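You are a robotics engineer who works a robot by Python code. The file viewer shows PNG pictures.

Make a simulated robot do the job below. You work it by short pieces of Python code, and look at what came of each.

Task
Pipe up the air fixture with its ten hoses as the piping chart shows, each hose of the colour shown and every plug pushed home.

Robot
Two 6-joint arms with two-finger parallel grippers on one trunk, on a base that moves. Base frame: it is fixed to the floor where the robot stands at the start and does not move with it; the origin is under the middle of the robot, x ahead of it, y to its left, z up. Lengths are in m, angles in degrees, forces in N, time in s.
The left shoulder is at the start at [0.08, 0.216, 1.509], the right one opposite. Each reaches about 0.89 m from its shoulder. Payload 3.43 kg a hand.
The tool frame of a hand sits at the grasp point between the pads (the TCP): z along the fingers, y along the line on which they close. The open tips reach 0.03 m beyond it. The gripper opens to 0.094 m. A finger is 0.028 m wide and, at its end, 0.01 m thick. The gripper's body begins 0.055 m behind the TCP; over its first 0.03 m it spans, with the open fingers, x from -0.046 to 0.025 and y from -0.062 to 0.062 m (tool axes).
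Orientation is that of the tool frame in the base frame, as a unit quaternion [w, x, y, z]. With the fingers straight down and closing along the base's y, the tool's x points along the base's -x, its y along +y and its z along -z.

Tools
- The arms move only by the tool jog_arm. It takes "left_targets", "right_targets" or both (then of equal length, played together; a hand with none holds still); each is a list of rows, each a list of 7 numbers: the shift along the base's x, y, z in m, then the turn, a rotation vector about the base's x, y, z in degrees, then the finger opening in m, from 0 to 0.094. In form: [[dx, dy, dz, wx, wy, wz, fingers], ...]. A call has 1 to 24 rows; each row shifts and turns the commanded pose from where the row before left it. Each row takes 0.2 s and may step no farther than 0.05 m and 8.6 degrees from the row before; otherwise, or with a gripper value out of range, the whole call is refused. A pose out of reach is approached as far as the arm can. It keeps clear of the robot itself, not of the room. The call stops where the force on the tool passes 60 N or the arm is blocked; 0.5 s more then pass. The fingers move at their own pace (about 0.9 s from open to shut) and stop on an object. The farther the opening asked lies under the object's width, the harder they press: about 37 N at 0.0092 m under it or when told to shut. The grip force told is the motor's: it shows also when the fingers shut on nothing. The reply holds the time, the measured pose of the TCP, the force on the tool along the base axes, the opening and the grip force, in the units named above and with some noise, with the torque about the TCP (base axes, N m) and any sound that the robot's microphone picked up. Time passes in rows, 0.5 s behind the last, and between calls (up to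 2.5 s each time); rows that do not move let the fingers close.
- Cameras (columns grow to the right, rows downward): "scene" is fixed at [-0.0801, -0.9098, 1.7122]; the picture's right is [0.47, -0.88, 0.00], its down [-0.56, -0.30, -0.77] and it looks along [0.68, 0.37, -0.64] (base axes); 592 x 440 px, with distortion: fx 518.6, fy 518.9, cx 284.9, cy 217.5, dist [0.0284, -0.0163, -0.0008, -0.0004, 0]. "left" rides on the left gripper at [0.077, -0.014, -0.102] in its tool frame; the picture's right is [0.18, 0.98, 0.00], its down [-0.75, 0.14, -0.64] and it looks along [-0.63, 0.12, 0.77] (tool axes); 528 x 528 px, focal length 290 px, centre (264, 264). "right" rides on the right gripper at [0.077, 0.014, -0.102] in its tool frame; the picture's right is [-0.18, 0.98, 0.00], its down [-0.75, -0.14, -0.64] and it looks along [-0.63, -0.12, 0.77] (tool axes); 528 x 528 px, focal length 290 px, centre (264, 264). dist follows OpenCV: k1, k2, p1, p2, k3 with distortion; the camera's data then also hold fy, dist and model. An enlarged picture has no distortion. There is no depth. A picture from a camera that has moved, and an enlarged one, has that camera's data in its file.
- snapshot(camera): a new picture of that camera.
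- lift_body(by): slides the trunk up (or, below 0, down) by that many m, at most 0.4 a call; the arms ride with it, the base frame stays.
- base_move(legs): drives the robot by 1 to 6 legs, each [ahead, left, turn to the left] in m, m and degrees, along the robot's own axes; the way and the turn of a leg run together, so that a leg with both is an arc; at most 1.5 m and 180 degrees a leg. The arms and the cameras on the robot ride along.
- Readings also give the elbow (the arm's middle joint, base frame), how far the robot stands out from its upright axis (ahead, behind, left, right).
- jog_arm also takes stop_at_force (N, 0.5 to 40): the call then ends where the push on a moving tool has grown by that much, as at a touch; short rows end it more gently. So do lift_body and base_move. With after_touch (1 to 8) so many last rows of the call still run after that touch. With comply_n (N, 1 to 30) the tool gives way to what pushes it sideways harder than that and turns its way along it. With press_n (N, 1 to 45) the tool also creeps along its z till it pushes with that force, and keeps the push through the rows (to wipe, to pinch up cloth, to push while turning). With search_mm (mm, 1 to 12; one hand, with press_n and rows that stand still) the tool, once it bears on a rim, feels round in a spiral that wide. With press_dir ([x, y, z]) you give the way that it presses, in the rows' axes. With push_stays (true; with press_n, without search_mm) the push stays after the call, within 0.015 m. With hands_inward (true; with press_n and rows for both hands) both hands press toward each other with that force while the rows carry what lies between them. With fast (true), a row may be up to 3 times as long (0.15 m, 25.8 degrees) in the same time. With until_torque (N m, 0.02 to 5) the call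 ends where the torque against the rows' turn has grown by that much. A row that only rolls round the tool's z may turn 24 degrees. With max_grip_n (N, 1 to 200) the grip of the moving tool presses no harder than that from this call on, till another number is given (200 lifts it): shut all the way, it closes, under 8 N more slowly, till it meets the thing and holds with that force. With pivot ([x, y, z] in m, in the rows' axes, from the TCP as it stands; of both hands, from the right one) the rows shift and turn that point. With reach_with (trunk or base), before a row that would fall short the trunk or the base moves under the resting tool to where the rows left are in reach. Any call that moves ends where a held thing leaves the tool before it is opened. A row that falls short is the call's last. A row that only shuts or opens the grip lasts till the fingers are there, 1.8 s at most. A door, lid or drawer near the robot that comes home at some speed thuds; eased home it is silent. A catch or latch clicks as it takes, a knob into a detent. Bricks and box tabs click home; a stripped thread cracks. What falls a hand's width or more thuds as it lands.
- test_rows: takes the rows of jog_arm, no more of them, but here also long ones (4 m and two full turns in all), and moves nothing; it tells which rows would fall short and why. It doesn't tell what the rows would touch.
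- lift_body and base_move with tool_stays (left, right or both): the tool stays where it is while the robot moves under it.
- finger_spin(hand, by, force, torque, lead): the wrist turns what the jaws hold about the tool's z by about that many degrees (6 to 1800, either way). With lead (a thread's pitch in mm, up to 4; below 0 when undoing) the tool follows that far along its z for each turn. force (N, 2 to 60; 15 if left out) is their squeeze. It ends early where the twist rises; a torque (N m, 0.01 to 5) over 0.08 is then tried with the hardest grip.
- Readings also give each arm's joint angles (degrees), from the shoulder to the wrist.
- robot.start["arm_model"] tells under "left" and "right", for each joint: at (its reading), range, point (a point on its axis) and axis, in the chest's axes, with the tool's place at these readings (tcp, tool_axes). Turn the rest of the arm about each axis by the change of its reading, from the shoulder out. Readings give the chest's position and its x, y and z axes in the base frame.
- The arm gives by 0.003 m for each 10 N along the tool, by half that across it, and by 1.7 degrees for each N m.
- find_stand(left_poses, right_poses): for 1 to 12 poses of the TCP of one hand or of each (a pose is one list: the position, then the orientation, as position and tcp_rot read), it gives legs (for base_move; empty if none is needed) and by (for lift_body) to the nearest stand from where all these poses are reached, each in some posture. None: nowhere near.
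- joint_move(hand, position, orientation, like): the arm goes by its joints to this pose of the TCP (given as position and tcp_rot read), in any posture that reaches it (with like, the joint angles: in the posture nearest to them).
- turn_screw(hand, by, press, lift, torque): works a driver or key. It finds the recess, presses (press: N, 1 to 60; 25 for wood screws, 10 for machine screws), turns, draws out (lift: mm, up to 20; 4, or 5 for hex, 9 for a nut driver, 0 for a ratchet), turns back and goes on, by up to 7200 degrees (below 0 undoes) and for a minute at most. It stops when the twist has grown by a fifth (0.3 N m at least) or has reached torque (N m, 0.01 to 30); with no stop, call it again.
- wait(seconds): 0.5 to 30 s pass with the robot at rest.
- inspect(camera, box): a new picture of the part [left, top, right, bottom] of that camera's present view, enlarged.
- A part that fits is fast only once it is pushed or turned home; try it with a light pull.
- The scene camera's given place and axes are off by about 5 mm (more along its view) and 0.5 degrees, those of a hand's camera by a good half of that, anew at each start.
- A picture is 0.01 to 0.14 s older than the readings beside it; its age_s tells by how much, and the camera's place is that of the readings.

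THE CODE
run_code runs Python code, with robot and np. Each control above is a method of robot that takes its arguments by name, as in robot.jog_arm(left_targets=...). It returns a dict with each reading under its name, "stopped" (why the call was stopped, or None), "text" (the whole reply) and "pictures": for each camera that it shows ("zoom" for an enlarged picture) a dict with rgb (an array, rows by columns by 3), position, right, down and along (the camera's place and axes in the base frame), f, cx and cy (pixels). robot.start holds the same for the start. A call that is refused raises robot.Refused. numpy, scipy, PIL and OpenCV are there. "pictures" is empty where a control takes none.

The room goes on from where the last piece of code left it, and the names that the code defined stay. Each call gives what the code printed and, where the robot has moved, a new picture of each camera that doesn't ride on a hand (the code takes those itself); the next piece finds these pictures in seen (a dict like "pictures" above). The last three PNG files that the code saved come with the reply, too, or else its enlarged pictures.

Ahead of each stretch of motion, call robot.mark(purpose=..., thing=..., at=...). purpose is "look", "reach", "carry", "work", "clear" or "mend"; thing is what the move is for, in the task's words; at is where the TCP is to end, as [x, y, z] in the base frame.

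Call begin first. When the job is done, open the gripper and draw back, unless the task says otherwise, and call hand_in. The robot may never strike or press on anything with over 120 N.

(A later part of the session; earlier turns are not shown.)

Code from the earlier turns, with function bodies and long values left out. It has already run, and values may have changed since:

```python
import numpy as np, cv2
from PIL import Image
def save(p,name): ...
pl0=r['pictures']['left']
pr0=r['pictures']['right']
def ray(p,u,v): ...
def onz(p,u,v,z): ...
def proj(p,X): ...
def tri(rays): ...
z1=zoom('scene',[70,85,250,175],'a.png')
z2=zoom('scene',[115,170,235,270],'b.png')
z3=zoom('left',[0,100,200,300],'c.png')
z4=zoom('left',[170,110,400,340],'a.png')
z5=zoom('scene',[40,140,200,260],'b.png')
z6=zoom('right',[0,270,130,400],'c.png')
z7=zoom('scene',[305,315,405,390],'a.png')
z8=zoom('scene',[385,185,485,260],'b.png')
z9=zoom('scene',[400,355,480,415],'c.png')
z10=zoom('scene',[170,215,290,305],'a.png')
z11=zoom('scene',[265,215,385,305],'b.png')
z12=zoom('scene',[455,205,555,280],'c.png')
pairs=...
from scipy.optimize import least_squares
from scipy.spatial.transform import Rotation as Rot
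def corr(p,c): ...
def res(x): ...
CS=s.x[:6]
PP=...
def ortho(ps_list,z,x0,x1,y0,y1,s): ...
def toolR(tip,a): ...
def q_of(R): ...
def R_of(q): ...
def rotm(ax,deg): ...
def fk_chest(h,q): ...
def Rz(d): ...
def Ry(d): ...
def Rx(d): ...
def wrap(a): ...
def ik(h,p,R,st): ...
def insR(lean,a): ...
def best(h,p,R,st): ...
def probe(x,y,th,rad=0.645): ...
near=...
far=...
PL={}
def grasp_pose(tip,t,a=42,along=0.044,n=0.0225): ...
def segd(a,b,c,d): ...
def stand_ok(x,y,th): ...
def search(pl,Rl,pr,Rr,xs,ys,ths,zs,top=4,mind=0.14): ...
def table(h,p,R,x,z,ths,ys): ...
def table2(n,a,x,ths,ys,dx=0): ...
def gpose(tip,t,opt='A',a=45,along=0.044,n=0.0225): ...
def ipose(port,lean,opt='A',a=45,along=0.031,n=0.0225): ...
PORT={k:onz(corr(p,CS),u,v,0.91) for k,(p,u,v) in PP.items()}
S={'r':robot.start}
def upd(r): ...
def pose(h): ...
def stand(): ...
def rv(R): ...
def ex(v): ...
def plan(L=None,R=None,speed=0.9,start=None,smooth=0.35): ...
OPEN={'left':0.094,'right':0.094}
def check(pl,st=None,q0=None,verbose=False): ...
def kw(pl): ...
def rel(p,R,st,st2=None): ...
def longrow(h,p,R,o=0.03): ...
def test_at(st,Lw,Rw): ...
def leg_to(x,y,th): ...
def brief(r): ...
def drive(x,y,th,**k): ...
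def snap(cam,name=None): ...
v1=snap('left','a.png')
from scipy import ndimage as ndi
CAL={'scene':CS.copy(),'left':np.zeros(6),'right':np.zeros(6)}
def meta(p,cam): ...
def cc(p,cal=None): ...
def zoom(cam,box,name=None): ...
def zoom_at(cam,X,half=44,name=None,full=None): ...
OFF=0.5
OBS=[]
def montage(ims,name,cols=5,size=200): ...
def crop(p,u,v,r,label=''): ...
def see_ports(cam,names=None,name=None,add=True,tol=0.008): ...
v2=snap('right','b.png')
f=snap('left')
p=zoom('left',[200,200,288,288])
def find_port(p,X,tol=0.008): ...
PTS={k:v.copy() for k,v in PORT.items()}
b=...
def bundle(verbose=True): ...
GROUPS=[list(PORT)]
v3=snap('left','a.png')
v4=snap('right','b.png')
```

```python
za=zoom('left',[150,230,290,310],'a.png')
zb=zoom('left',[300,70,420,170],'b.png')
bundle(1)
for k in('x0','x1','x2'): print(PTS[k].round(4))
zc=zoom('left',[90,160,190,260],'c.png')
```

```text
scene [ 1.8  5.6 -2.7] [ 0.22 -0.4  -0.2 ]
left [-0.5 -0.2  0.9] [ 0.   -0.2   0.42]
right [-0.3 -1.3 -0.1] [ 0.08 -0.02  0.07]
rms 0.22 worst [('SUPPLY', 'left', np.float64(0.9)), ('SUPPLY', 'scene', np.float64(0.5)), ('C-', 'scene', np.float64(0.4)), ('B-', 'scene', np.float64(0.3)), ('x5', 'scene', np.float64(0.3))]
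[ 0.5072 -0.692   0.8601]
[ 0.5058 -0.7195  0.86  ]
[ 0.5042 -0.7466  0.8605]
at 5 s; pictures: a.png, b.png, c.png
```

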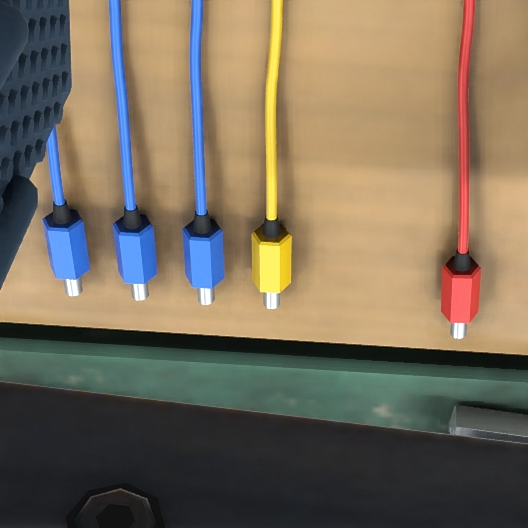

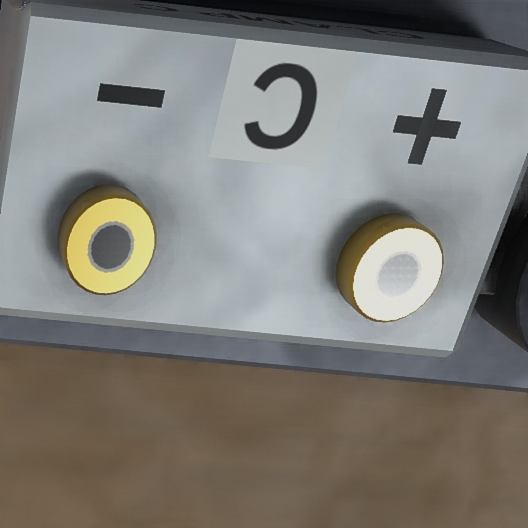

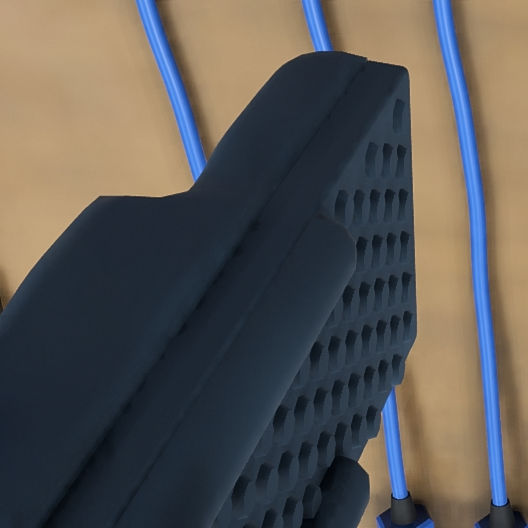

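```python
def intool(p,u,v,h,y):
    o,d=ray(cc(p),u,v); P,R=pose(h); o=R.T@(o-P); d=R.T@d; return o+d*(y-o[1])/d[1]
for uv in [(408,68),(417,340),(402,385),(355,262),(320,210)]: print(uv,intool(zc,*uv,'left',-0.047).round(4))
for uv in [(366,58),(300,55),(190,191),(99,196)]:
    o,d=ray(cc(zc),*uv); P,R=pose('left'); o=R.T@(o-P); d=R.T@d; print(uv,(o+d*(0.014-o[0])/d[0]).round(4))
zd=zoom('left',[330,195,430,295],'a.png')
OBS.append(('C+',meta(zb,'left'),398.5,273.5))
for k,uv in {'red':(459,334),'yel':(272,304),'b1':(207,301),'b2':(140,296),'b3':(73,292)}.items():
    p,a,b=far[k]; X,e=tri([ray(cc(p),*a),ray(cc(za),*uv)]); print(k,X.round(4),np.round(e,4))
ze=zoom('scene',[490,290,592,370],'b.png')
```

```text
(408, 68) [ 0.0232 -0.047   0.02  ]
(417, 340) [-0.0028 -0.047   0.0196]
(402, 385) [-0.0041 -0.047   0.0141]
(355, 262) [ 0.0149 -0.047   0.0029]
(320, 210) [ 0.0231 -0.047  -0.0041]
(366, 58) [ 0.014  -0.0562  0.0402]
(300, 55) [ 0.014  -0.0617  0.0386]
(190, 191) [ 0.014  -0.062   0.0112]
(99, 196) [ 0.014  -0.0678  0.0083]
red [ 1.0811 -0.6418  0.8589] [0.0003 0.0003]
yel [ 1.0647 -0.7219  0.8601] [0.0003 0.0003]
b1 [ 1.0638 -0.7491  0.86  ] [0.0004 0.0004]
b2 [ 1.061  -0.7766  0.861 ] [0.0005 0.0005]
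b3 [ 1.059  -0.8039  0.8615] [0.0006 0.0006]
at 5 s; pictures: a.png, b.png
```

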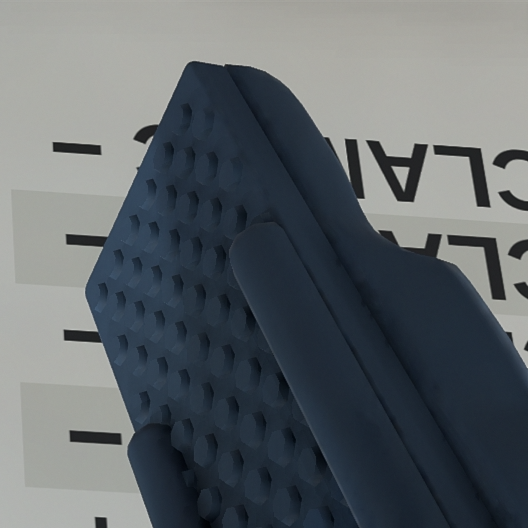

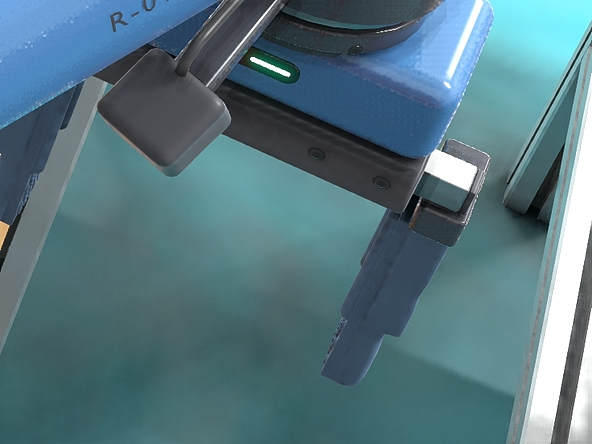

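```python
def tray(p,u,v,h,cal=True):
    o,d=ray(cc(p) if cal else p,u,v); P,R=pose(h); return R.T@(o-P),R.T@d
def pair(h,pa,a,pb,b,w=0.094):
    o,d1=tray(pa,*a,h,False); _,d2=tray(pb,*b,h,False)
    A_=np.stack([-d1,d2],1); t=np.linalg.lstsq(A_,np.array([0,w,0]),rcond=None)[0]
    return (o+t[0]*d1).round(4),(o+t[1]*d2).round(4)
print(pair('left',zc,(408.5,66),zd,(190,62))); print(pair('left',zc,(417,340),zd,(86,295)))
zf=zoom('right',[110,190,210,290],'a.png'); zg=zoom('right',[340,155,440,255],'b.png')
```

```text
(array([ 0.0213, -0.0477,  0.0241]), array([0.0214, 0.0463, 0.0241]))
(array([-0.0059, -0.0475,  0.0236]), array([-0.0056,  0.0465,  0.0238]))
at 5 s; pictures: a.png, b.png
```

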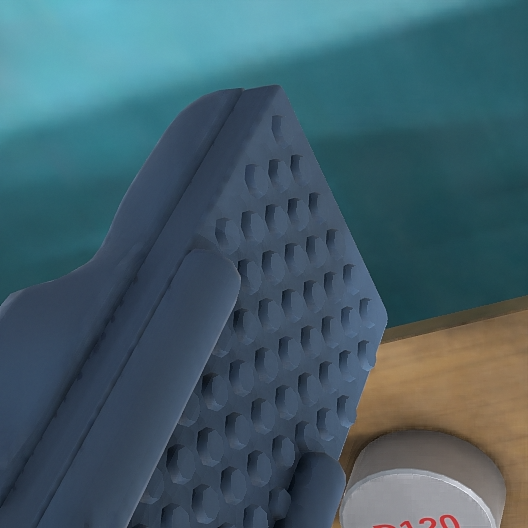

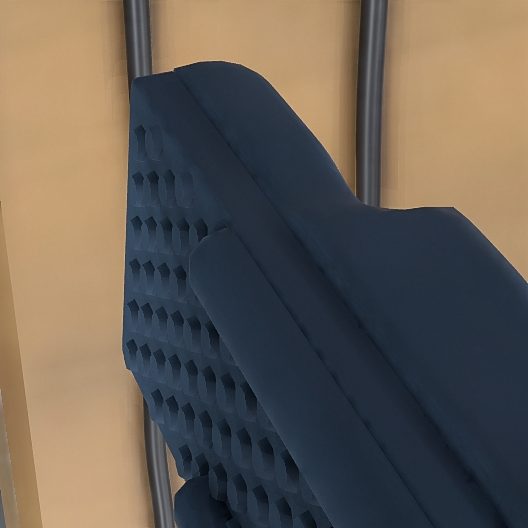

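```python
print(pair('right',zf,(279,84),zg,(133,77))); print(pair('right',zf,(387,320),zg,(122,362)))
for w in (0.098,0.1): print(w,pair('right',zf,(279,84),zg,(133,77),w),pair('right',zf,(387,320),zg,(122,362),w),pair('left',zc,(408.5,66),zd,(190,62),w),pair('left',zc,(417,340),zd,(86,295),w))
# the finger seen by the scene camera
P,R=pose('right'); im=ze['rgb'].copy()
for y in(-0.047,-0.057):
  for x in(-0.014,0.014):
    for z in (0.03,0.0,-0.055):
        u,v=proj(cc(ze),P+R@np.array([x,y,z])); cv2.circle(im,(int(u),int(v)),2,(255,0,0) if y<-0.05 else (255,255,0),-1)
u,v=proj(cc(ze),P+R@np.array([0.077,0.014,-0.102])); cv2.circle(im,(int(u),int(v)),3,(0,255,0),-1)
Image.fromarray(cv2.resize(im,None,fx=1.6,fy=1.6)).save('a.png')
```

```text
(array([ 0.0203, -0.0449,  0.022 ]), array([0.0207, 0.0491, 0.0222]))
(array([-0.007 , -0.0449,  0.0222]), array([-0.0072,  0.0491,  0.022 ]))
0.098 (array([ 0.0178, -0.0474,  0.0273]), array([0.0183, 0.0506, 0.0275])) (array([-0.0105, -0.0475,  0.0274]), array([-0.0108,  0.0505,  0.0273])) (array([ 0.0188, -0.0491,  0.0294]), array([0.0189, 0.0489, 0.0295])) (array([-0.0096, -0.0489,  0.0289]), array([-0.0092,  0.0491,  0.0291]))
0.1 (array([ 0.0166, -0.0487,  0.0299]), array([0.0171, 0.0513, 0.0301])) (array([-0.0123, -0.0487,  0.0301]), array([-0.0126,  0.0513,  0.0299])) (array([ 0.0175, -0.0498,  0.0321]), array([0.0177, 0.0502, 0.0321])) (array([-0.0114, -0.0496,  0.0315]), array([-0.0111,  0.0504,  0.0318]))
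at 5 s; pictures: a.png
```

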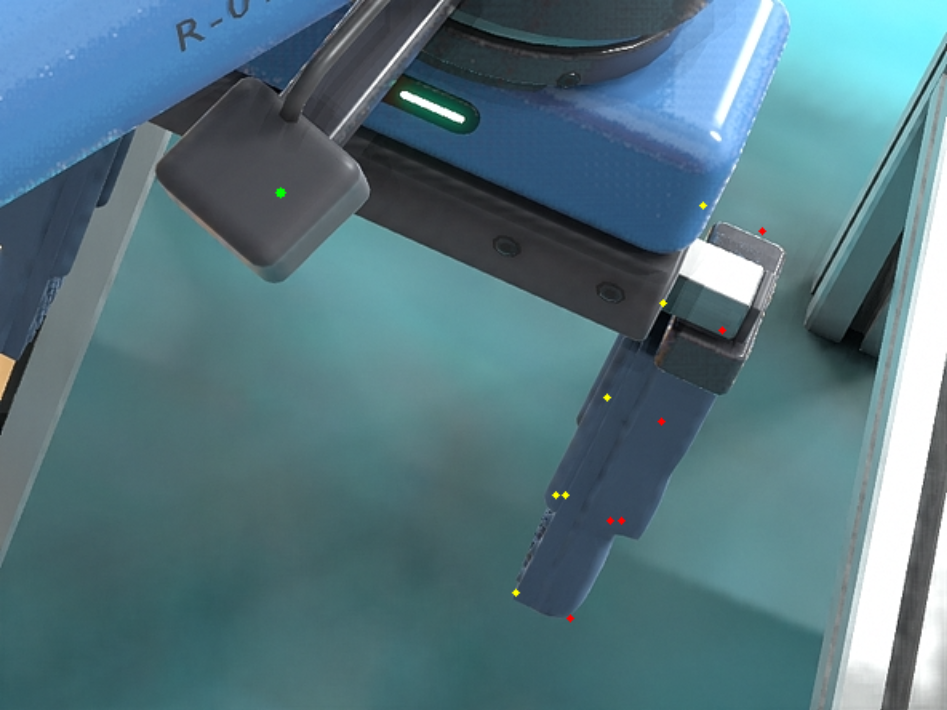

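```python
bundle(0)
ZP=0.860
def plugs_from_scene():
    for n in near:
        for e,D in(('n',near),('f',far)):
            p,a,b=D[n]; A_=onz(cc(p),*a,ZP);B_=onz(cc(p),*b,ZP); PL[n+e]=(A_,(A_-B_)/np.linalg.norm(A_-B_))
plugs_from_scene()
pn,Rn=gpose(*PL['b4n']); pf,Rf=gpose(*PL['b4f'],opt='B'); print(pn,pf)
DZ=np.array([0,0,0.078])
pl=plan(L=[(np.array([0.72,-0.74,1.03]),ex(0.3*rv(Rn@pose('left')[1].T))@pose('left')[1],0.06),(pn+[0.0,0,0.04]+DZ,Rn,0.03)],
        R=[(np.array([0.76,-1.05,1.06]),ex(0.5*rv(Rf@pose('right')[1].T))@pose('right')[1],0.06),(np.array([0.9,-1.08,1.04])+DZ,Rf,0.03)])
check(pl); print(robot.test_rows(**kw(pl))['text'])
st=stand()[:3]+(1.43,)
print(ik('left',pn,Rn,st)[0],ik('right',[0.9,-1.08,1.04],Rf,st)[0])
```

```text
[ 0.54953806 -0.81243139  0.8825    ] [ 1.01834302 -0.83905382  0.8825    ]
left 8 rows; margins [0, 0, 1, 2, 2, 2, 3, 4, 7] max jump 7 end q [ -51.   31.    0.   53.   38. -108.   61.]
right 8 rows; margins [7, 10, 13, 17, 22, 27, 32, 37, 43] max jump 6 end q [ 28.  22.   0.  88.  24. -72. -32.]
arm gap [0.38, 0.36, 0.33, 0.3, 0.27, 0.25, 0.22, 0.2, 0.18]
every row is in reach
(array([-51.41664187,  34.37260309,   0.        ,  39.38241392,
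        36.95796804, -99.97672965,  54.71796716]), np.float64(14.89229945143158), array([ 0.54510843, -0.56527496,  1.15182664]), array([ 0.69433457, -0.81924835,  1.02745689])) (array([ 27.69607935,  22.18764461,   0.        ,  88.30173072,
        23.51735384, -71.84522903, -31.9115392 ]), np.float64(43.1547709655738), array([ 0.50363305, -0.88957136,  1.10844547]), array([ 0.75530065, -1.07136294,  1.18495689]))
at 5 s; pictures: scene
```

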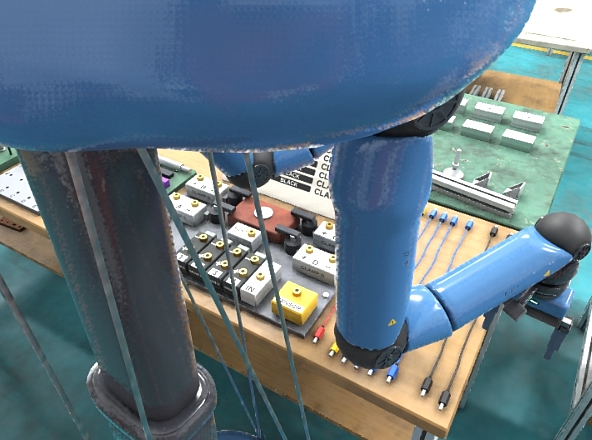

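```python
def run(pl,show=True,**k):
    n=len(next(iter(pl.values()))[0])
    for i in range(0,n,24):
        r=upd(robot.jog_arm(**{h+'_targets':v[0][i:i+24] for h,v in pl.items()},**k))
        if r['stopped']: break
    for h,v in pl.items(): OPEN[h]=v[0][-1][6]
    if show or r['stopped']:
        brief(r)
        for h,v in pl.items():
            p,R=pose(h); print('   err',h,((p-v[1][-1][0])*1e3).round(1),np.degrees(rv(R@v[1][-1][1].T)).round(2))
    return r
def lift(by,**k):
    r=upd(robot.lift_body(by=float(by),**k)); brief(r); return r
def mark(purpose,thing,at): robot.mark(purpose=purpose,thing=thing,at=[round(float(v),4) for v in at])
mark('reach','blue hose',pn)
r=run(pl)
if not r['stopped']: lift(-0.078)
w1=snap('left','a.png'); w1z=zoom_at('left',PL['b4n'][0]+[0.025,0,0],half=70,name='b.png')
```

```text
t 7.4 stopped None stand [ 0.319 -0.567 -8.152  1.508]
   left [0.5486, -0.814, 1.0004] F [0.1, -0.1, 0.0] T [0.0, 0.0, -0.01] w 0.03 g 0.0
   right [0.9, -1.0817, 1.1165] F [-0.2, -0.3, 0.0] T [0.01, 0.05, 0.04] w 0.0295 g 0.0
  > left joints allow a turn about the tool's z of: [230.0, -110.0]
  > right joints allow a turn about the tool's z of: [200.0, -140.0]
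   err left [-0.9 -1.6 -0.1] [ 0.3  -0.19 -0.16]
   err right [ 0.  -1.7 -1.5] [-0.04 -0.07 -0.08]
t 8.9 stopped None stand [ 0.318 -0.568 -8.152  1.43 ]
   left [0.5501, -0.8134, 0.9236] F [0.9, 0.1, -0.3] T [-0.03, 0.01, 0.0] w 0.03 g 0.1
   right [0.9005, -1.0811, 1.0393] F [0.8, 0.6, -0.5] T [-0.04, 0.02, 0.02] w 0.0295 g 0.0
at 9 s; pictures: scene, a.png, b.png
```

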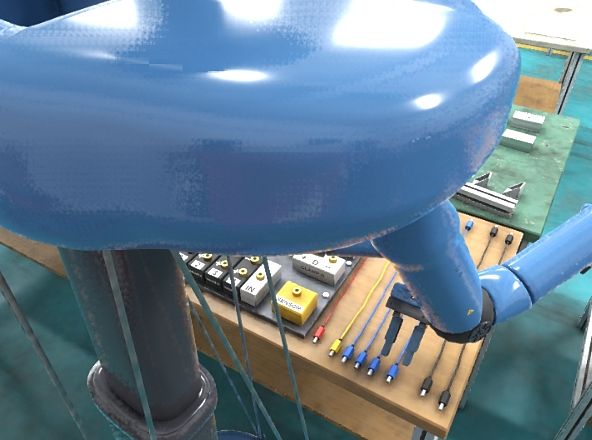

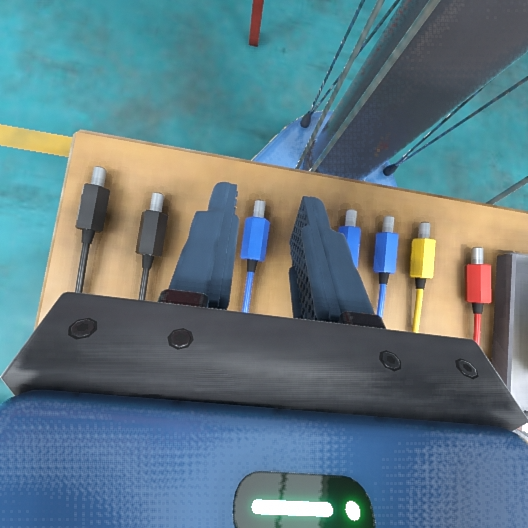

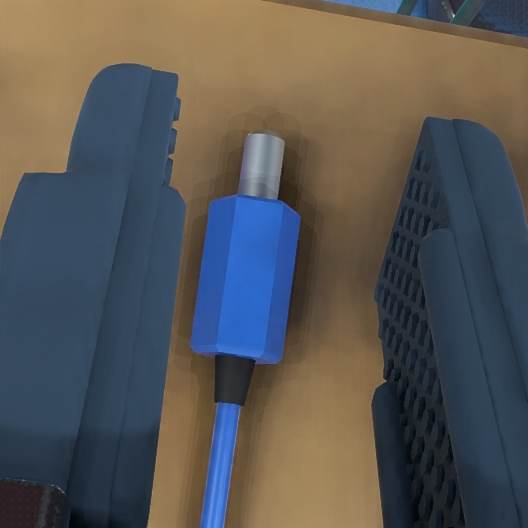

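```python
wz=zoom_at('left',PL['b4n'][0]+[0.025,0,0],half=44,name='a.png')
c=cc(w1z)
for nm,uv,z in [('stem tip top',(265,133),0.8635),('stem L',(243,150),0.86),('stem R',(284,155),0.86),('front top',(256,198),0.867),('rear top',(240,357),0.867),('L vertex f',(209,205),0.86),('R vertex f',(300,217),0.86),('L vertex r',(192,348),0.86),('R vertex r',(283,359),0.86),('cone end',(228,403),0.863),('cone L',(215,360),0.86),('cone R',(255,364),0.86),('hose L',(210,450),.86),('hose R',(233,452),.86)]:
    print(nm,onz(c,*uv,z).round(4))
print(PL['b4n'],c['position'])
zs=zoom_at('scene',PL['b4n'][0]+[0.025,0,0],half=30,name='b.png')
```

```text
stem tip top [ 0.5088 -0.8123  0.8635]
stem L [ 0.5111 -0.8156  0.86  ]
stem R [ 0.5112 -0.8083  0.86  ]
front top [ 0.5211 -0.8133  0.867 ]
rear top [ 0.548 -0.814  0.867]
L vertex f [ 0.5214 -0.8207  0.86  ]
R vertex f [ 0.5219 -0.8047  0.86  ]
L vertex r [ 0.5465 -0.8216  0.86  ]
R vertex r [ 0.547  -0.8059  0.86  ]
cone end [ 0.5555 -0.815   0.863 ]
cone L [ 0.5482 -0.8176  0.86  ]
cone R [ 0.5483 -0.8107  0.86  ]
hose L [ 0.5636 -0.8172  0.86  ]
hose R [ 0.5636 -0.8133  0.86  ]
(array([ 0.50558674, -0.81036218,  0.86      ]), array([-9.98893597e-01,  4.70274693e-02, -2.40087725e-15])) [ 0.56629275 -0.83013767  1.04604339]
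at 9 s; pictures: a.png, b.png
```

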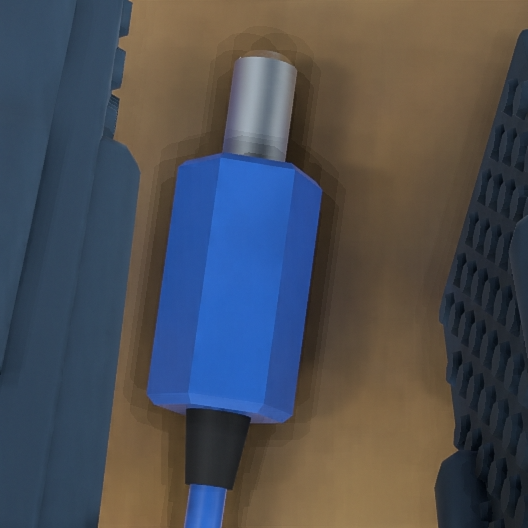

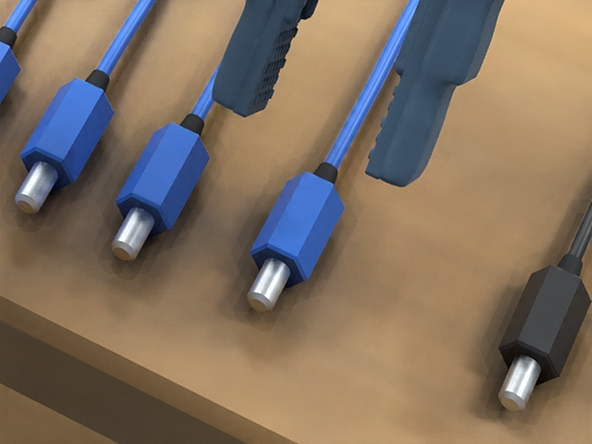

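```python
from scipy.spatial import ConvexHull
DIM=dict(Rb=0.008,Lb=0.028,Rs=0.0036,Ls=0.013,ch=0.001)
def ring(r,w,n,ph=0): a=np.arange(n)*2*np.pi/n+ph; return np.stack([r*np.cos(a),r*np.sin(a),np.full(n,w)],1)
def parts(D=None):
    D=D or DIM; c=D['ch']
    return [np.vstack([ring(D['Rb'],-c,6),ring(D['Rb'],-D['Lb']+c,6),ring(D['Rb']-c*1.15,0,6),ring(D['Rb']-c*1.15,-D['Lb'],6)]),
            np.vstack([ring(D['Rs'],0,24),ring(D['Rs'],D['Ls']-0.0008,24),ring(D['Rs']-0.0008,D['Ls'],24)]),
            np.vstack([ring(0.0036,-D['Lb'],24),ring(0.0027,-D['Lb']-0.008,24)])]
def projN(p,X):
    q=X-p['position']; a=q@p['along']; return np.stack([p['cx']+p['f']*(q@p['right'])/a,p['cy']+p['f']*(q@p['down'])/a],1)
def hand_boxes():
    out=[]
    for h in('left','right'):
        P,R=pose(h); w=S['r'][h+'_width']/2
        for s in(1,-1):
            for lo,hi in(([-0.0125,w-0.0003,0.003],[0.0195,w+0.013,0.031]),([-0.0135,w-0.0006,-0.06],[0.0205,w+0.018,0.003])):
                lo=np.array(lo);hi=np.array(hi)
                if s<0: lo[1],hi[1]=-hi[1],-lo[1]
                out.append((P,R,lo,hi))
        out.append((P,R,np.array([-0.046,-0.062,-0.13]),np.array([0.027,0.062,-0.055])))
    return out
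def hidden(o,X,boxes):
    hid=np.zeros(len(X),bool)
    for P,R,lo,hi in boxes:
        a=R.T@(o-P); d=(X-o)@R; d=np.where(np.abs(d)<1e-9,1e-9,d)
        t1=(lo-a)/d; t2=(hi-a)/d; tn=np.minimum(t1,t2).max(1); tf=np.maximum(t1,t2).min(1)
        hid|=(tn<tf)&(tn<1)&(tf>0)
    return hid
def plugframe(t,roll=0):
    t=np.array(t,float)/np.linalg.norm(t); u=np.cross([0,0,1.],t); u/=np.linalg.norm(u)
    return np.stack([u,np.cross(t,u),t],1)@Rz(roll)
def samples(p,X,R,D=None,inner=True):
    Ps=parts(D); UV=[projN(p,P@R.T+X) for P in Ps]; H=[ConvexHull(u) for u in UV]; out=[]
    cam=R.T@(p['position']-X)
    for k,(uv,h) in enumerate(zip(UV,H)):
        vs=h.vertices
        for i,j in zip(vs,np.roll(vs,-1)):
            e=uv[j]-uv[i]; L=np.linalg.norm(e)
            if L<1.5: continue
            n=np.array([e[1],-e[0]])/L
            for f in (np.arange(max(1,int(L/5)))+.5)/max(1,int(L/5)):
                q=uv[i]+f*e; ins=[m for m in range(3) if m!=k and (H[m].equations[:,:2]@q+H[m].equations[:,2]).max()<2]
                if ins and not(k==1 and cam[2]>0.02 and Ps[1][i,2]+Ps[1][j,2]>0.004) and not(k==2 and cam[2]<-0.05 and Ps[2][i,2]+Ps[2][j,2]<-0.06): continue
                out.append((k,i,j,f,n,0.4 if k==2 else 1.0))
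    if inner:
        for i in range(6):
            n1=ring(1,0,6,np.pi/6)[i]; n0=ring(1,0,6,np.pi/6)[i-1]; v=cam-Ps[0][i]; v=v/np.linalg.norm(v)
            if n1@v>0.15 and n0@v>0.15:
                e=UV[0][i+6]-UV[0][i]; L=np.linalg.norm(e); n=np.array([e[1],-e[0]])/L
                for f in np.linspace(.1,.9,max(2,int(L/8))): out.append((0,i,i+6,f,n,0.5))
    return out
def spts(sm,D=None):
    Ps=parts(D); return np.array([Ps[k][i]*(1-f)+Ps[k][j]*f for k,i,j,f,n,w in sm])
def fit_plug(pics,X,R,prior=(0.004,0.004,0.004,6,6,20),rads=(0.003,0.002,0.0012,0.0008,0.0005,0.0005),fitdim=False,name=None,zfix=None,boxes=None,verbose=True):
    "X: centre of the body's front face, R: plug axes (z to the tip). prior in plug axes"
    X0,R0_=np.array(X,float),R.copy(); x=np.zeros(10); cs=[cc(p) for p in pics]
    ims=[cv2.GaussianBlur(p['rgb'].astype(np.float32),(0,0),1.0) for p in pics]
    def unp(x):
        D=dict(DIM)
        if fitdim:
            for i,k in enumerate(('Rb','Lb','Rs','Ls')): D[k]+=x[6+i]
        return X0+R0_@x[:3],R0_@ex(x[3:6]),D
    for rad in rads:
        Xc,Rc,D=unp(x); data=[]
        for p,c,im in zip(pics,cs,ims):
            sm=samples(c,Xc,Rc,D); W=spts(sm,D)@Rc.T+Xc; uv=projN(c,W); N=np.array([s[4] for s in sm]); wt=np.array([s[5] for s in sm])
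            sc=c['f']/((Xc-c['position'])@c['along']); r=max(3,int(rad*sc)); t=np.arange(-r-1,r+2)
            G=uv[:,None]+N[:,None]*t[None,:,None]-OFF
            v=cv2.remap(im,G[...,0].astype(np.float32),G[...,1].astype(np.float32),cv2.INTER_LINEAR,borderMode=cv2.BORDER_REPLICATE)
            g=np.linalg.norm(v[:,2:]-v[:,:-2],axis=2); gs=np.sqrt(g)*np.exp(-0.5*(t[1:-1]/(1.2*r))**2); k=np.clip(gs.argmax(1),1,2*r-1); ar=np.arange(len(k))
            a,b,d=g[ar,k-1],g[ar,k],g[ar,k+1]; off=t[1:-1][k]+np.clip(0.5*(a-d)/np.minimum(a-2*b+d,-1e-3),-1,1)
            ok=(b>np.where(wt==0.5,3,6))&~hidden(c['position'],W,p.get('boxes') or hand_boxes())&(uv>2).all(1)&(uv[:,0]<im.shape[1]-2)&(uv[:,1]<im.shape[0]-2)
            data.append(([s for s,o in zip(sm,ok) if o],(uv+N*off[:,None])[ok],N[ok],wt[ok],c,sc))
        pre=[spts(d[0]) if d[0] else None for d in data]
        def f(x):
            Xc,Rc,D=unp(x); o=[]
            for (sm,T,N,wt,c,sc),P in zip(data,pre):
                if not sm: continue
                o.append(((projN(c,(spts(sm,D) if fitdim else P)@Rc.T+Xc)-T)*N).sum(1)*wt/max(1.2,rad*sc/4))
            return o,np.r_[x[:3]/np.array(prior[:3]),x[3:6]/np.radians(prior[3:]),x[6:]/0.002,[(Xc[2]-zfix)/0.00005] if zfix else []]
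        def ff(x):
            o,pr=f(x); o=np.concatenate(o); return np.r_[np.sign(o)*np.sqrt(np.log1p(o*o)),pr*2]
        s=least_squares(ff,x,x_scale=np.r_[[1e-3]*3,[0.03]*3,[1e-3]*4],max_nfev=15); x=s.x
    Xc,Rc,D=unp(x); o,_=f(x); sd=2*np.sqrt(np.diag(np.linalg.inv(s.jac.T@s.jac)))
    if verbose: print('fit',Xc.round(4),'axis',Rc[:,2].round(3),'shift(plug axes)',(x[:3]*1e3).round(1),np.degrees(x[3:6]).round(1),'sd',(sd[:3]*1e3).round(2),np.degrees(sd[3:6]).round(1),'inl',[(len(a),round(float((np.abs(a)<1).mean()),2)) for a in o],D if fitdim else '')
    vis=[]
    for p,c,d in zip(pics,cs,data):
        im=p['rgb'].copy(); sm=samples(c,Xc,Rc,D); W=spts(sm,D)@Rc.T+Xc; hd=hidden(c['position'],W,p.get('boxes') or hand_boxes())
        for (u,v),hh in zip(projN(c,W),hd): cv2.circle(im,(int((u-OFF)*8),int((v-OFF)*8)),8,(255,0,255) if hh else (0,255,0),-1,cv2.LINE_AA,3)
        vis.append(im)
    S['vis']=vis
    if name: side(vis,name)
    return Xc,Rc
def side(ims,name,H=528):
    Image.fromarray(np.hstack([cv2.resize(i,(int(i.shape[1]*H/i.shape[0]),H)) for i in ims])).save(name)
t=PL['b4n'][1]; X0=np.array([0.5212,-0.8127,0.860])
Xl,Rl=fit_plug([wz],X0,plugframe(t),zfix=0.860,fitdim=True); v_=S['vis']
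Xs,Rs=fit_plug([zs],PL['b4n'][0]-0.013*t,plugframe(t),zfix=0.860,fitdim=True); side(v_+S['vis'],'a.png')
```

```text
fit [ 0.5205 -0.8125  0.86  ] axis [-0.998  0.058  0.016] shift(plug axes) [-0.2 -0.   0.7] [-0.9 -0.6 -0. ] sd [0.03 0.05 0.1 ] [1.6 0.2 0.6] inl [(260, 0.98)] {'Rb': np.float64(0.008005666977184831), 'Lb': np.float64(0.02711319496498901), 'Rs': np.float64(0.003495921522762329), 'Ls': np.float64(0.011853633318463175), 'ch': 0.001}
fit [ 0.5166 -0.8109  0.86  ] axis [-0.998  0.036  0.05 ] shift(plug axes) [ 0.1 -0.   2. ] [-2.9  0.6  0.2] sd [0.12 0.05 0.45] [3.1 0.6 2.2] inl [(108, 0.94)] {'Rb': np.float64(0.007993486646942076), 'Lb': np.float64(0.02762569904363851), 'Rs': np.float64(0.0029309426923063743), 'Ls': np.float64(0.010699960766626472), 'ch': 0.001}
at 9 s; pictures: a.png
```

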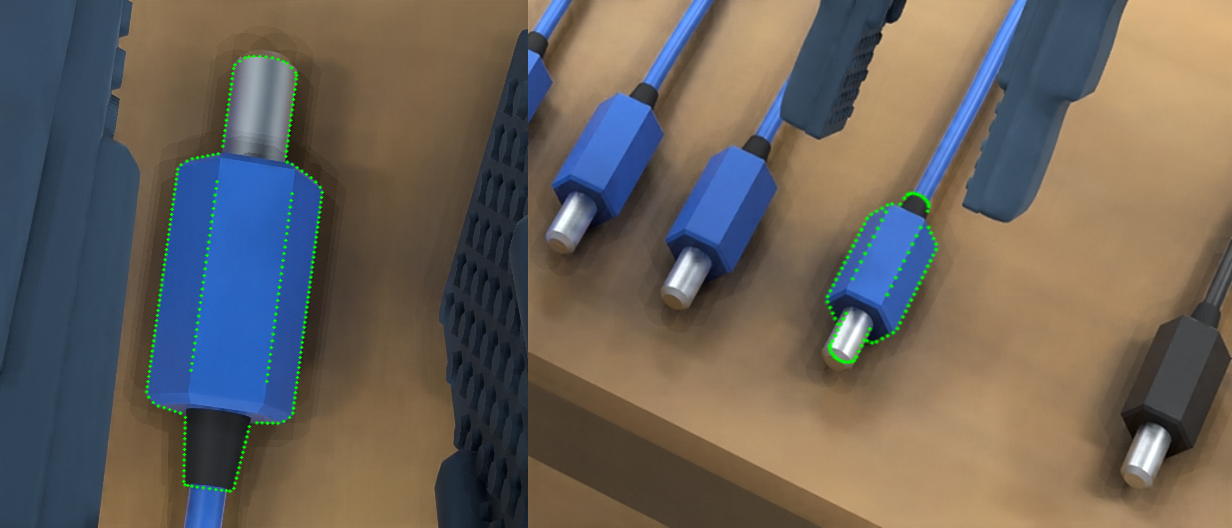

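```python
DIM.update(Lb=0.0275,Ls=0.0123,Rs=0.0035)
NOBOX=[(np.array([9.,9,9]),np.eye(3),np.zeros(3),np.ones(3)*.01)]
for p in(z7,z8,z9,z12,za): p['boxes']=NOBOX
PG={}; OBS[:]=[o for o in OBS if o[0] not in('x0','x1','x2')]
def add_plug(key,p,X,R,add=True,**k):
    Xf,Rf_=fit_plug([p],X,R,prior=(0.004,0.004,0.004,0.5,4,2),zfix=X[2],verbose=k.pop('verbose',False),**k)
    C=Xf-0.012*Rf_[:,2]; uv=projN(cc(p),C[None])[0]
    if add: OBS.append((key,meta(p,p['cam']),*uv)); PTS.setdefault(key,C)
    sc=p['f']/((C-p['position'])@p['along']); q=dict(p); q['rgb']=S['vis'][0]
    return Xf,Rf_,crop(q,*uv,int(0.03*sc),key)
ims=[]
for n in near:
    for e,D in(('n',near),('f',far)):
        tip,t=PL[n+e]; X,R,im=add_plug(n+e,D[n][0],tip-0.0115*t,plugframe(t)); PG[n+e]=(X,R); ims.append(im)
for n in('red','yel','b1','b2','b3'):
    X,R,im=add_plug(n+'f',za,*PG[n+'f']); ims.append(im)
f=snap('left')
for n in('red','yel','b1','b4','k1','k2'):
    X,R=PG[n+'n']; X=X+[0.004,-0.0016,0]; p=zoom_at('left',X-0.012*R[:,2],half=50,full=f); X,R,im=add_plug(n+'n',p,X,R); ims.append(im)
montage(ims,'a.png',cols=7,size=180)
GROUPS=[list(PORT),[n+e for n in near for e in 'nf']]
bundle(2)
for k in PG: print(k,PTS[k].round(4),np.degrees(np.arctan2(PG[k][1][1,2],PG[k][1][0,2])).round(1))
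```

```text
scene [ 3.1  6.  -4. ] [ 0.17 -0.33 -0.18]
left [ 0.8 -1.   5.8] [ 0.09 -0.22  0.36]
right [ 0.  0. -0.] [ 0.  0. -0.]
rms 0.29 worst [('SUPPLY', 'left', np.float64(1.4)), ('SUPPLY', 'scene', np.float64(1.0)), ('B-', 'scene', np.float64(0.6)), ('b1n', 'scene', np.float64(0.5)), ('SEAT', 'scene', np.float64(0.4))]
SUPPLY [ 0.6062 -0.1975  0.9108] [1.5 3.1 1.5] 3
A+ [ 0.736  -0.1537  0.9107] [1.7 3.2 1.5] 2
A- [ 0.7329 -0.2133  0.9107] [1.7 3.2 1.5] 1
B+ [ 0.8334 -0.1589  0.9107] [2.  3.3 1.5] 1
B- [ 0.8304 -0.2184  0.9107] [1.9 3.2 1.5] 2
1+ [ 0.5885 -0.3063  0.9107] [1.4 3.  1.6] 2
1- [ 0.6343 -0.3087  0.9107] [1.5 3.  1.5] 1
2+ [ 0.586  -0.3541  0.9107] [1.4 3.  1.6] 2
2- [ 0.6319 -0.3565  0.9107] [1.4 3.  1.5] 2
3+ [ 0.5836 -0.4018  0.9107] [1.4 3.  1.5] 1
3- [ 0.6294 -0.4043  0.9107] [1.4 3.  1.5] 2
4+ [ 0.581  -0.4497  0.9107] [1.4 3.  1.5] 1
4- [ 0.6269 -0.4522  0.9107] [1.4 3.  1.5] 2
IN [ 0.5912 -0.4871  0.9107] [1.3 3.  1.5] 1
SEAT [ 0.7026 -0.3982  0.9107] [1.5 3.  1.5] 2
C+ [ 0.8135 -0.5492  0.9107] [1.5 3.1 1.5] 2
C- [ 0.8107 -0.6088  0.9107] [1.5 3.  1.5] 3
D+ [ 0.7161 -0.5438  0.9107] [1.4 3.  1.5] 2
D- [ 0.7132 -0.6037  0.9107] [1.4 3.  1.5] 1
SENSOR [ 0.5866 -0.5779  0.9107] [1.3 2.9 1.5] 1
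redn [ 0.5468 -0.6491  0.8547] -179.1
redf [ 1.0582 -0.6416  0.8547] 0.5
yeln [ 0.5329 -0.6924  0.8547] 176.9
yelf [ 1.0435 -0.7197  0.8547] -3.4
b1n [ 0.5317 -0.72    0.8547] 176.9
b1f [ 1.0421 -0.7472  0.8547] -3.2
b2n [ 0.5299 -0.7474  0.8547] 176.8
b2f [ 1.0407 -0.7746  0.8547] -3.3
b3n [ 0.5285 -0.7748  0.8547] 176.8
b3f [ 1.0392 -0.802   0.8547] -3.2
b4n [ 0.5305 -0.8113  0.8547] 176.7
b4f [ 1.0413 -0.8405  0.8547] -3.5
k1n [ 0.5336 -0.8761  0.8547] 177.3
k1f [ 1.0446 -0.9004  0.8547] -2.9
k2n [ 0.5215 -0.9123  0.8547] 177.0
k2f [ 1.0326 -0.9392  0.8547] -3.1
at 9 s; pictures: a.png
```

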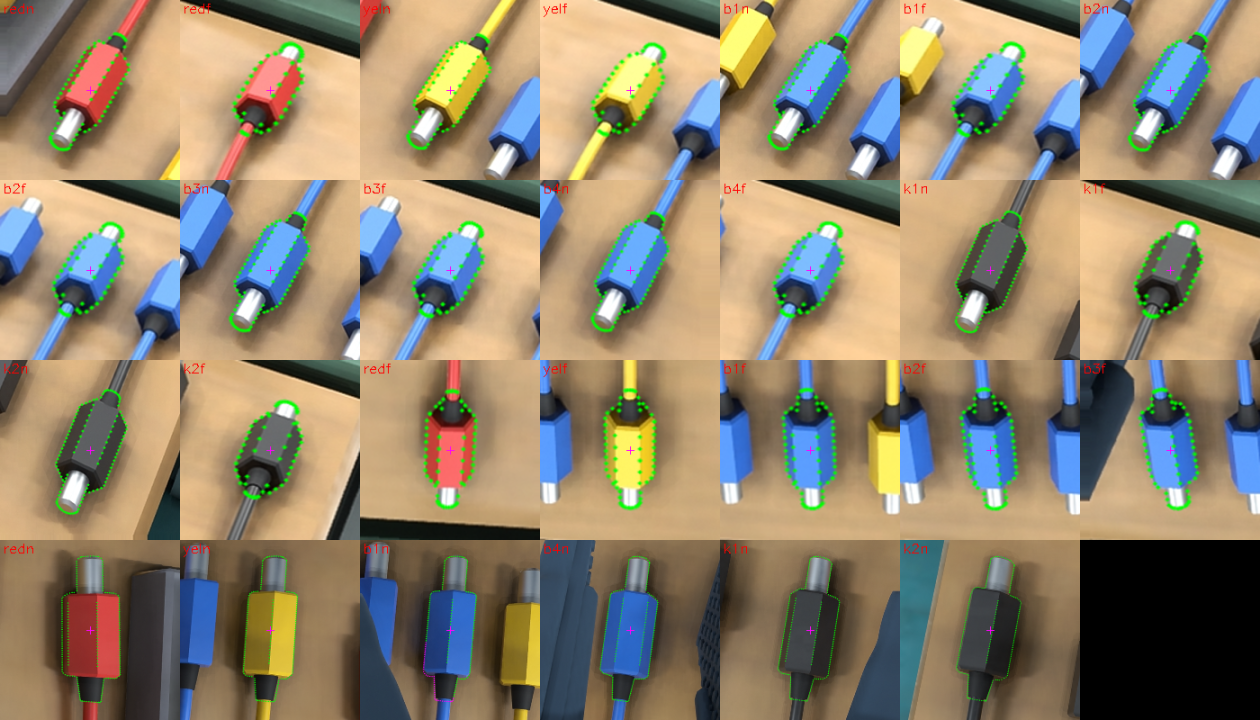

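```python
CT={}
for h in('left','right'):
    Ps=[];Rs_=[]
    for i in range(6):
        r=robot.snapshot(camera=h); p=r['pictures'][h]
        rr=r if h+'_position' in r else S['r']
        P,R=np.array(rr[h+'_position']),R_of(rr[h+'_tcp_rot'])
        Ps.append(R.T@(p['position']-P)); Rs_.append(R.T@np.stack([p['right'],p['down'],p['along']],1))
    CT[h]=(np.mean(Ps,0),Rot.from_matrix(Rs_).mean().as_matrix()); print(h,CT[h][0].round(4),np.std(Ps,0).round(5),CT[h][1].round(4).tolist())
print(list(r.keys()), S['r']['left_tcp_rot'])
# finger corner observations: hand, picture, u, v, side, corner(0 front,1 rear), opening
FOBS=[('left',zc,408.5,66,-1,0,.094),('left',zc,417,340,-1,1,.094),('left',zd,190,62,1,0,.094),('left',zd,86,295,1,1,.094),
('right',zf,279,84,-1,0,.094),('right',zf,387,320,-1,1,.094),('right',zg,133,77,1,0,.094),('right',zg,122,362,1,1,.094),
('left',w1z,179,72,-1,0,.030),('left',w1z,426,117,1,0,.030),('left',w1z,374,297,1,1,.030)]
FG=np.array([0.014,-0.014,0.03,0.002])
def bundle(verbose=True):
    names=sorted({o[0] for o in OBS}); cams=['scene','left','right']
    x0=np.r_[np.concatenate([CAL[c] for c in cams]),FG,np.concatenate([PTS[k] for k in names])]
    idx={k:22+3*i for i,k in enumerate(names)}
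    vk=[(o[1]['cam'],)+tuple(np.round(o[1]['position']*200)) for o in OBS]; views=sorted(set(vk)); vi={k:len(x0)+3*i for i,k in enumerate(views)}
    x0=np.r_[x0,np.zeros(3*len(views))]
    C=np.array([cams.index(o[1]['cam']) for o in OBS]); I=np.array([idx[o[0]] for o in OBS]); V=np.array([vi[k] for k in vk])
    Pp=np.array([o[1]['position'] for o in OBS]); B=np.array([np.stack([o[1]['right'],o[1]['down'],o[1]['along']],1) for o in OBS])
    uv=np.array([[(o[2]-o[1]['cx'])/o[1]['f'],(o[3]-o[1]['cy'])/o[1]['f']] for o in OBS]); sig=np.array([(0.0002 if o[1]['cam']=='scene' else 0.0007)*(1 if o[0] in PORT else 2) for o in OBS])
    a3=np.arange(3)
    def f(x):
        X=x[I[:,None]+a3]-x[V[:,None]+a3]*(C>0)[:,None]; q=np.zeros_like(X)
        for ci in range(3):
            m=C==ci; c=x[6*ci:6*ci+6]; R=ex(c[3:])
            if ci==0: q[m]=np.einsum('nij,ni->nj',B[m],(X[m]-Pp[m]-c[:3])@R)
            else: q[m]=(np.einsum('nij,ni->nj',B[m],X[m]-Pp[m])-c[:3])@R
        r=((q[:,:2]/q[:,2:]-uv)/sig[:,None]).ravel()
        pr=[x[:3]/0.006,x[3:6]/np.radians(.5),x[6:9]/0.0035,x[9:12]/np.radians(.3),x[12:15]/0.0035,x[15:18]/np.radians(.3),x[len(x)-3*len(views):]/0.0004]
        pr.append([(x[idx[k]+2]-0.91)/0.02 for k in names if k in PORT])
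        for g in GROUPS:
            z=np.array([x[idx[k]+2] for k in g if k in idx]); pr.append((z-z.mean())/0.0001)
        g=x[18:22]; pr.append([(g[0]+g[1])/2/0.003,(g[0]-g[1]-0.028)/0.001,(g[2]-0.03)/0.001,(g[3]-0.0015)/0.001])
        for h,p,u,v,sd_,cn,w in FOBS:
            c=x[6*cams.index(h):][:6]; q1=(CT[h][1].T@(np.array([g[cn],sd_*(w/2+g[3]),g[2]])-CT[h][0])-c[:3])@ex(c[3:])
            pr.append((q1[:2]/q1[2]-[(u-p['cx'])/p['f'],(v-p['cy'])/p['f']])/0.002)
        return np.concatenate([r]+pr)
    s=least_squares(f,x0,loss='soft_l1',x_scale=0.001,max_nfev=40)
    for i,c in enumerate(cams): CAL[c]=s.x[6*i:6*i+6]
    FG[:]=s.x[18:22]
    for k in names:
        PTS[k]=s.x[idx[k]:idx[k]+3]
        if k in PORT: PORT[k]=PTS[k].copy()
    r=np.linalg.norm(s.fun[:2*len(OBS)].reshape(-1,2),axis=1)
    sd=np.sqrt(np.diag(np.linalg.inv(s.jac.T@s.jac)))
    if verbose:
        for c in cams: print(c,(CAL[c][:3]*1e3).round(1),np.degrees(CAL[c][3:]).round(2))
        print('finger',FG.round(4),'port z',PORT['IN'][2].round(4),'plug z',PTS['b4n'][2].round(4))
        print('rms',np.sqrt((r**2).mean()).round(2),'worst',[(OBS[i][0],OBS[i][1]['cam'],float(r[i].round(1))) for i in np.argsort(-r)[:5]])
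        if verbose>1:
            for k in PORT: print(k,PORT[k].round(4),(sd[idx[k]:idx[k]+3]*1e3).round(1),sum(o[0]==k for o in OBS))
bundle(1); print(PTS['b4n'],PTS['b3n'],PTS['b4f'],PORT['4+'])
```

```text
left [ 0.0749 -0.0151 -0.0997] [0. 0. 0.] [[0.1828, -0.7556, -0.629], [0.9831, 0.1371, 0.121], [-0.0052, -0.6405, 0.7679]]
right [ 0.0748  0.014  -0.1015] [0. 0. 0.] [[-0.183, -0.7551, -0.6296], [0.9831, -0.1409, -0.1167], [-0.0006, -0.6403, 0.7681]]
['stopped', 'text', 'taken', 'pictures'] [-0.381, 0.021, 0.924, 0.011]
scene [ 4.   5.2 -1.1] [ 0.11 -0.27 -0.13]
left [ 0.1 -0.   4.4] [ 0.15 -0.22  0.27]
right [-0.6 -1.4  7.6] [ 0.02 -0.04  0.03]
finger [ 0.0135 -0.0144  0.0306  0.0006] port z 0.9124 plug z 0.8558
rms 0.34 worst [('SUPPLY', 'left', 1.5), ('SUPPLY', 'scene', 1.0), ('B-', 'scene', 0.8), ('B-', 'left', 0.7), ('b1n', 'scene', 0.7)]
[ 0.53120611 -0.81211291  0.85576234] [ 0.52915097 -0.7757099   0.85575847] [ 1.04192407 -0.84104844  0.85575847] [ 0.5808138 -0.4505127  0.91235  ]
at 9 s; pictures: none, as the robot has not moved
```

```python
for h,s in(('left',1),('right',-1)):
    al=np.array([-0.631,0.1186*s,0.7667]); al/=np.linalg.norm(al); ri=np.array([al[1],-al[0],0]); ri/=np.linalg.norm(ri)
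    CT[h]=(np.array([0.0768,-0.0144*s,-0.102]),np.stack([ri,np.cross(al,ri),al],1))
def tcp_from(p,h):
    B=np.stack([p['right'],p['down'],p['along']],1); R=Rot.from_matrix(B@CT[h][1].T).as_matrix(); return np.array(p['position'])-R@CT[h][0],R
TP={}; DIFF={'left':[],'right':[]}
def sync():
    for h in('left','right'):
        TP[h]=tcp_from(robot.snapshot(camera=h)['pictures'][h],h)
def upd(r):
    if r and 'left_position' in r:
        S['r']=r; sync()
        for h in TP: DIFF[h].append(np.r_[TP[h][1].T@(np.array(r[h+'_position'])-TP[h][0])*1e3,np.degrees(rv(TP[h][1].T@R_of(r[h+'_tcp_rot'])))])
    return r
def pose(h): return TP[h][0].copy(),TP[h][1].copy()
upd(S['r']); print(TP['left'][0],TP['right'][0],pn+[0,0,0.04],DIFF)
print(tcp_from(pl0,'left')[0],tcp_from(pr0,'right')[0],tcp_from(v3,'left')[0],tcp_from(v4,'right')[0],tcp_from(v1,'left')[0],tcp_from(v2,'right')[0])
bundle(1); print(PTS['b4n'],PTS['b3n'],PTS['b4f'],PORT['4+'])
```

```text
[ 0.54952363 -0.81370181  0.9206582 ] [ 0.9022453  -1.08135455  1.04009655] [ 0.54953806 -0.81243139  0.9225    ] {'left': [array([ 1.68214232,  0.34983059, -2.47497824,  0.27001311, -0.16277105,
       -0.11157532])], 'right': [array([ 1.8062439 ,  0.15216816, -0.67800913,  0.05516878, -0.11976204,
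        0.10070991])]}
[ 0.51767205 -0.02515276  1.09604685] [ 0.36056499 -0.37979291  1.00037265] [ 0.82336458 -0.66311943  1.09596972] [ 0.61896738 -0.99251317  1.00065857] [ 0.65919675 -0.32848909  1.09431756] [ 0.4796515  -0.67365346  0.99964239]
scene [ 3.4  5.  -3. ] [ 0.14 -0.3  -0.15]
left [-0.1 -0.8  5.3] [ 0.13 -0.23  0.31]
right [-0.6 -0.9  7.6] [ 0.02 -0.03 -0.02]
finger [ 0.0147 -0.0133  0.03    0.0008] port z 0.9111 plug z 0.855
rms 0.32 worst [('SUPPLY', 'left', 1.5), ('SUPPLY', 'scene', 0.9), ('B-', 'scene', 0.7), ('b1n', 'scene', 0.6), ('B-', 'left', 0.6)]
[ 0.53057245 -0.81226561  0.85501223] [ 0.52857324 -0.77589118  0.85500738] [ 1.04124985 -0.84139289  0.85500738] [ 0.58079699 -0.45068591  0.9111266 ]
at 9 s; pictures: none, as the robot has not moved
```

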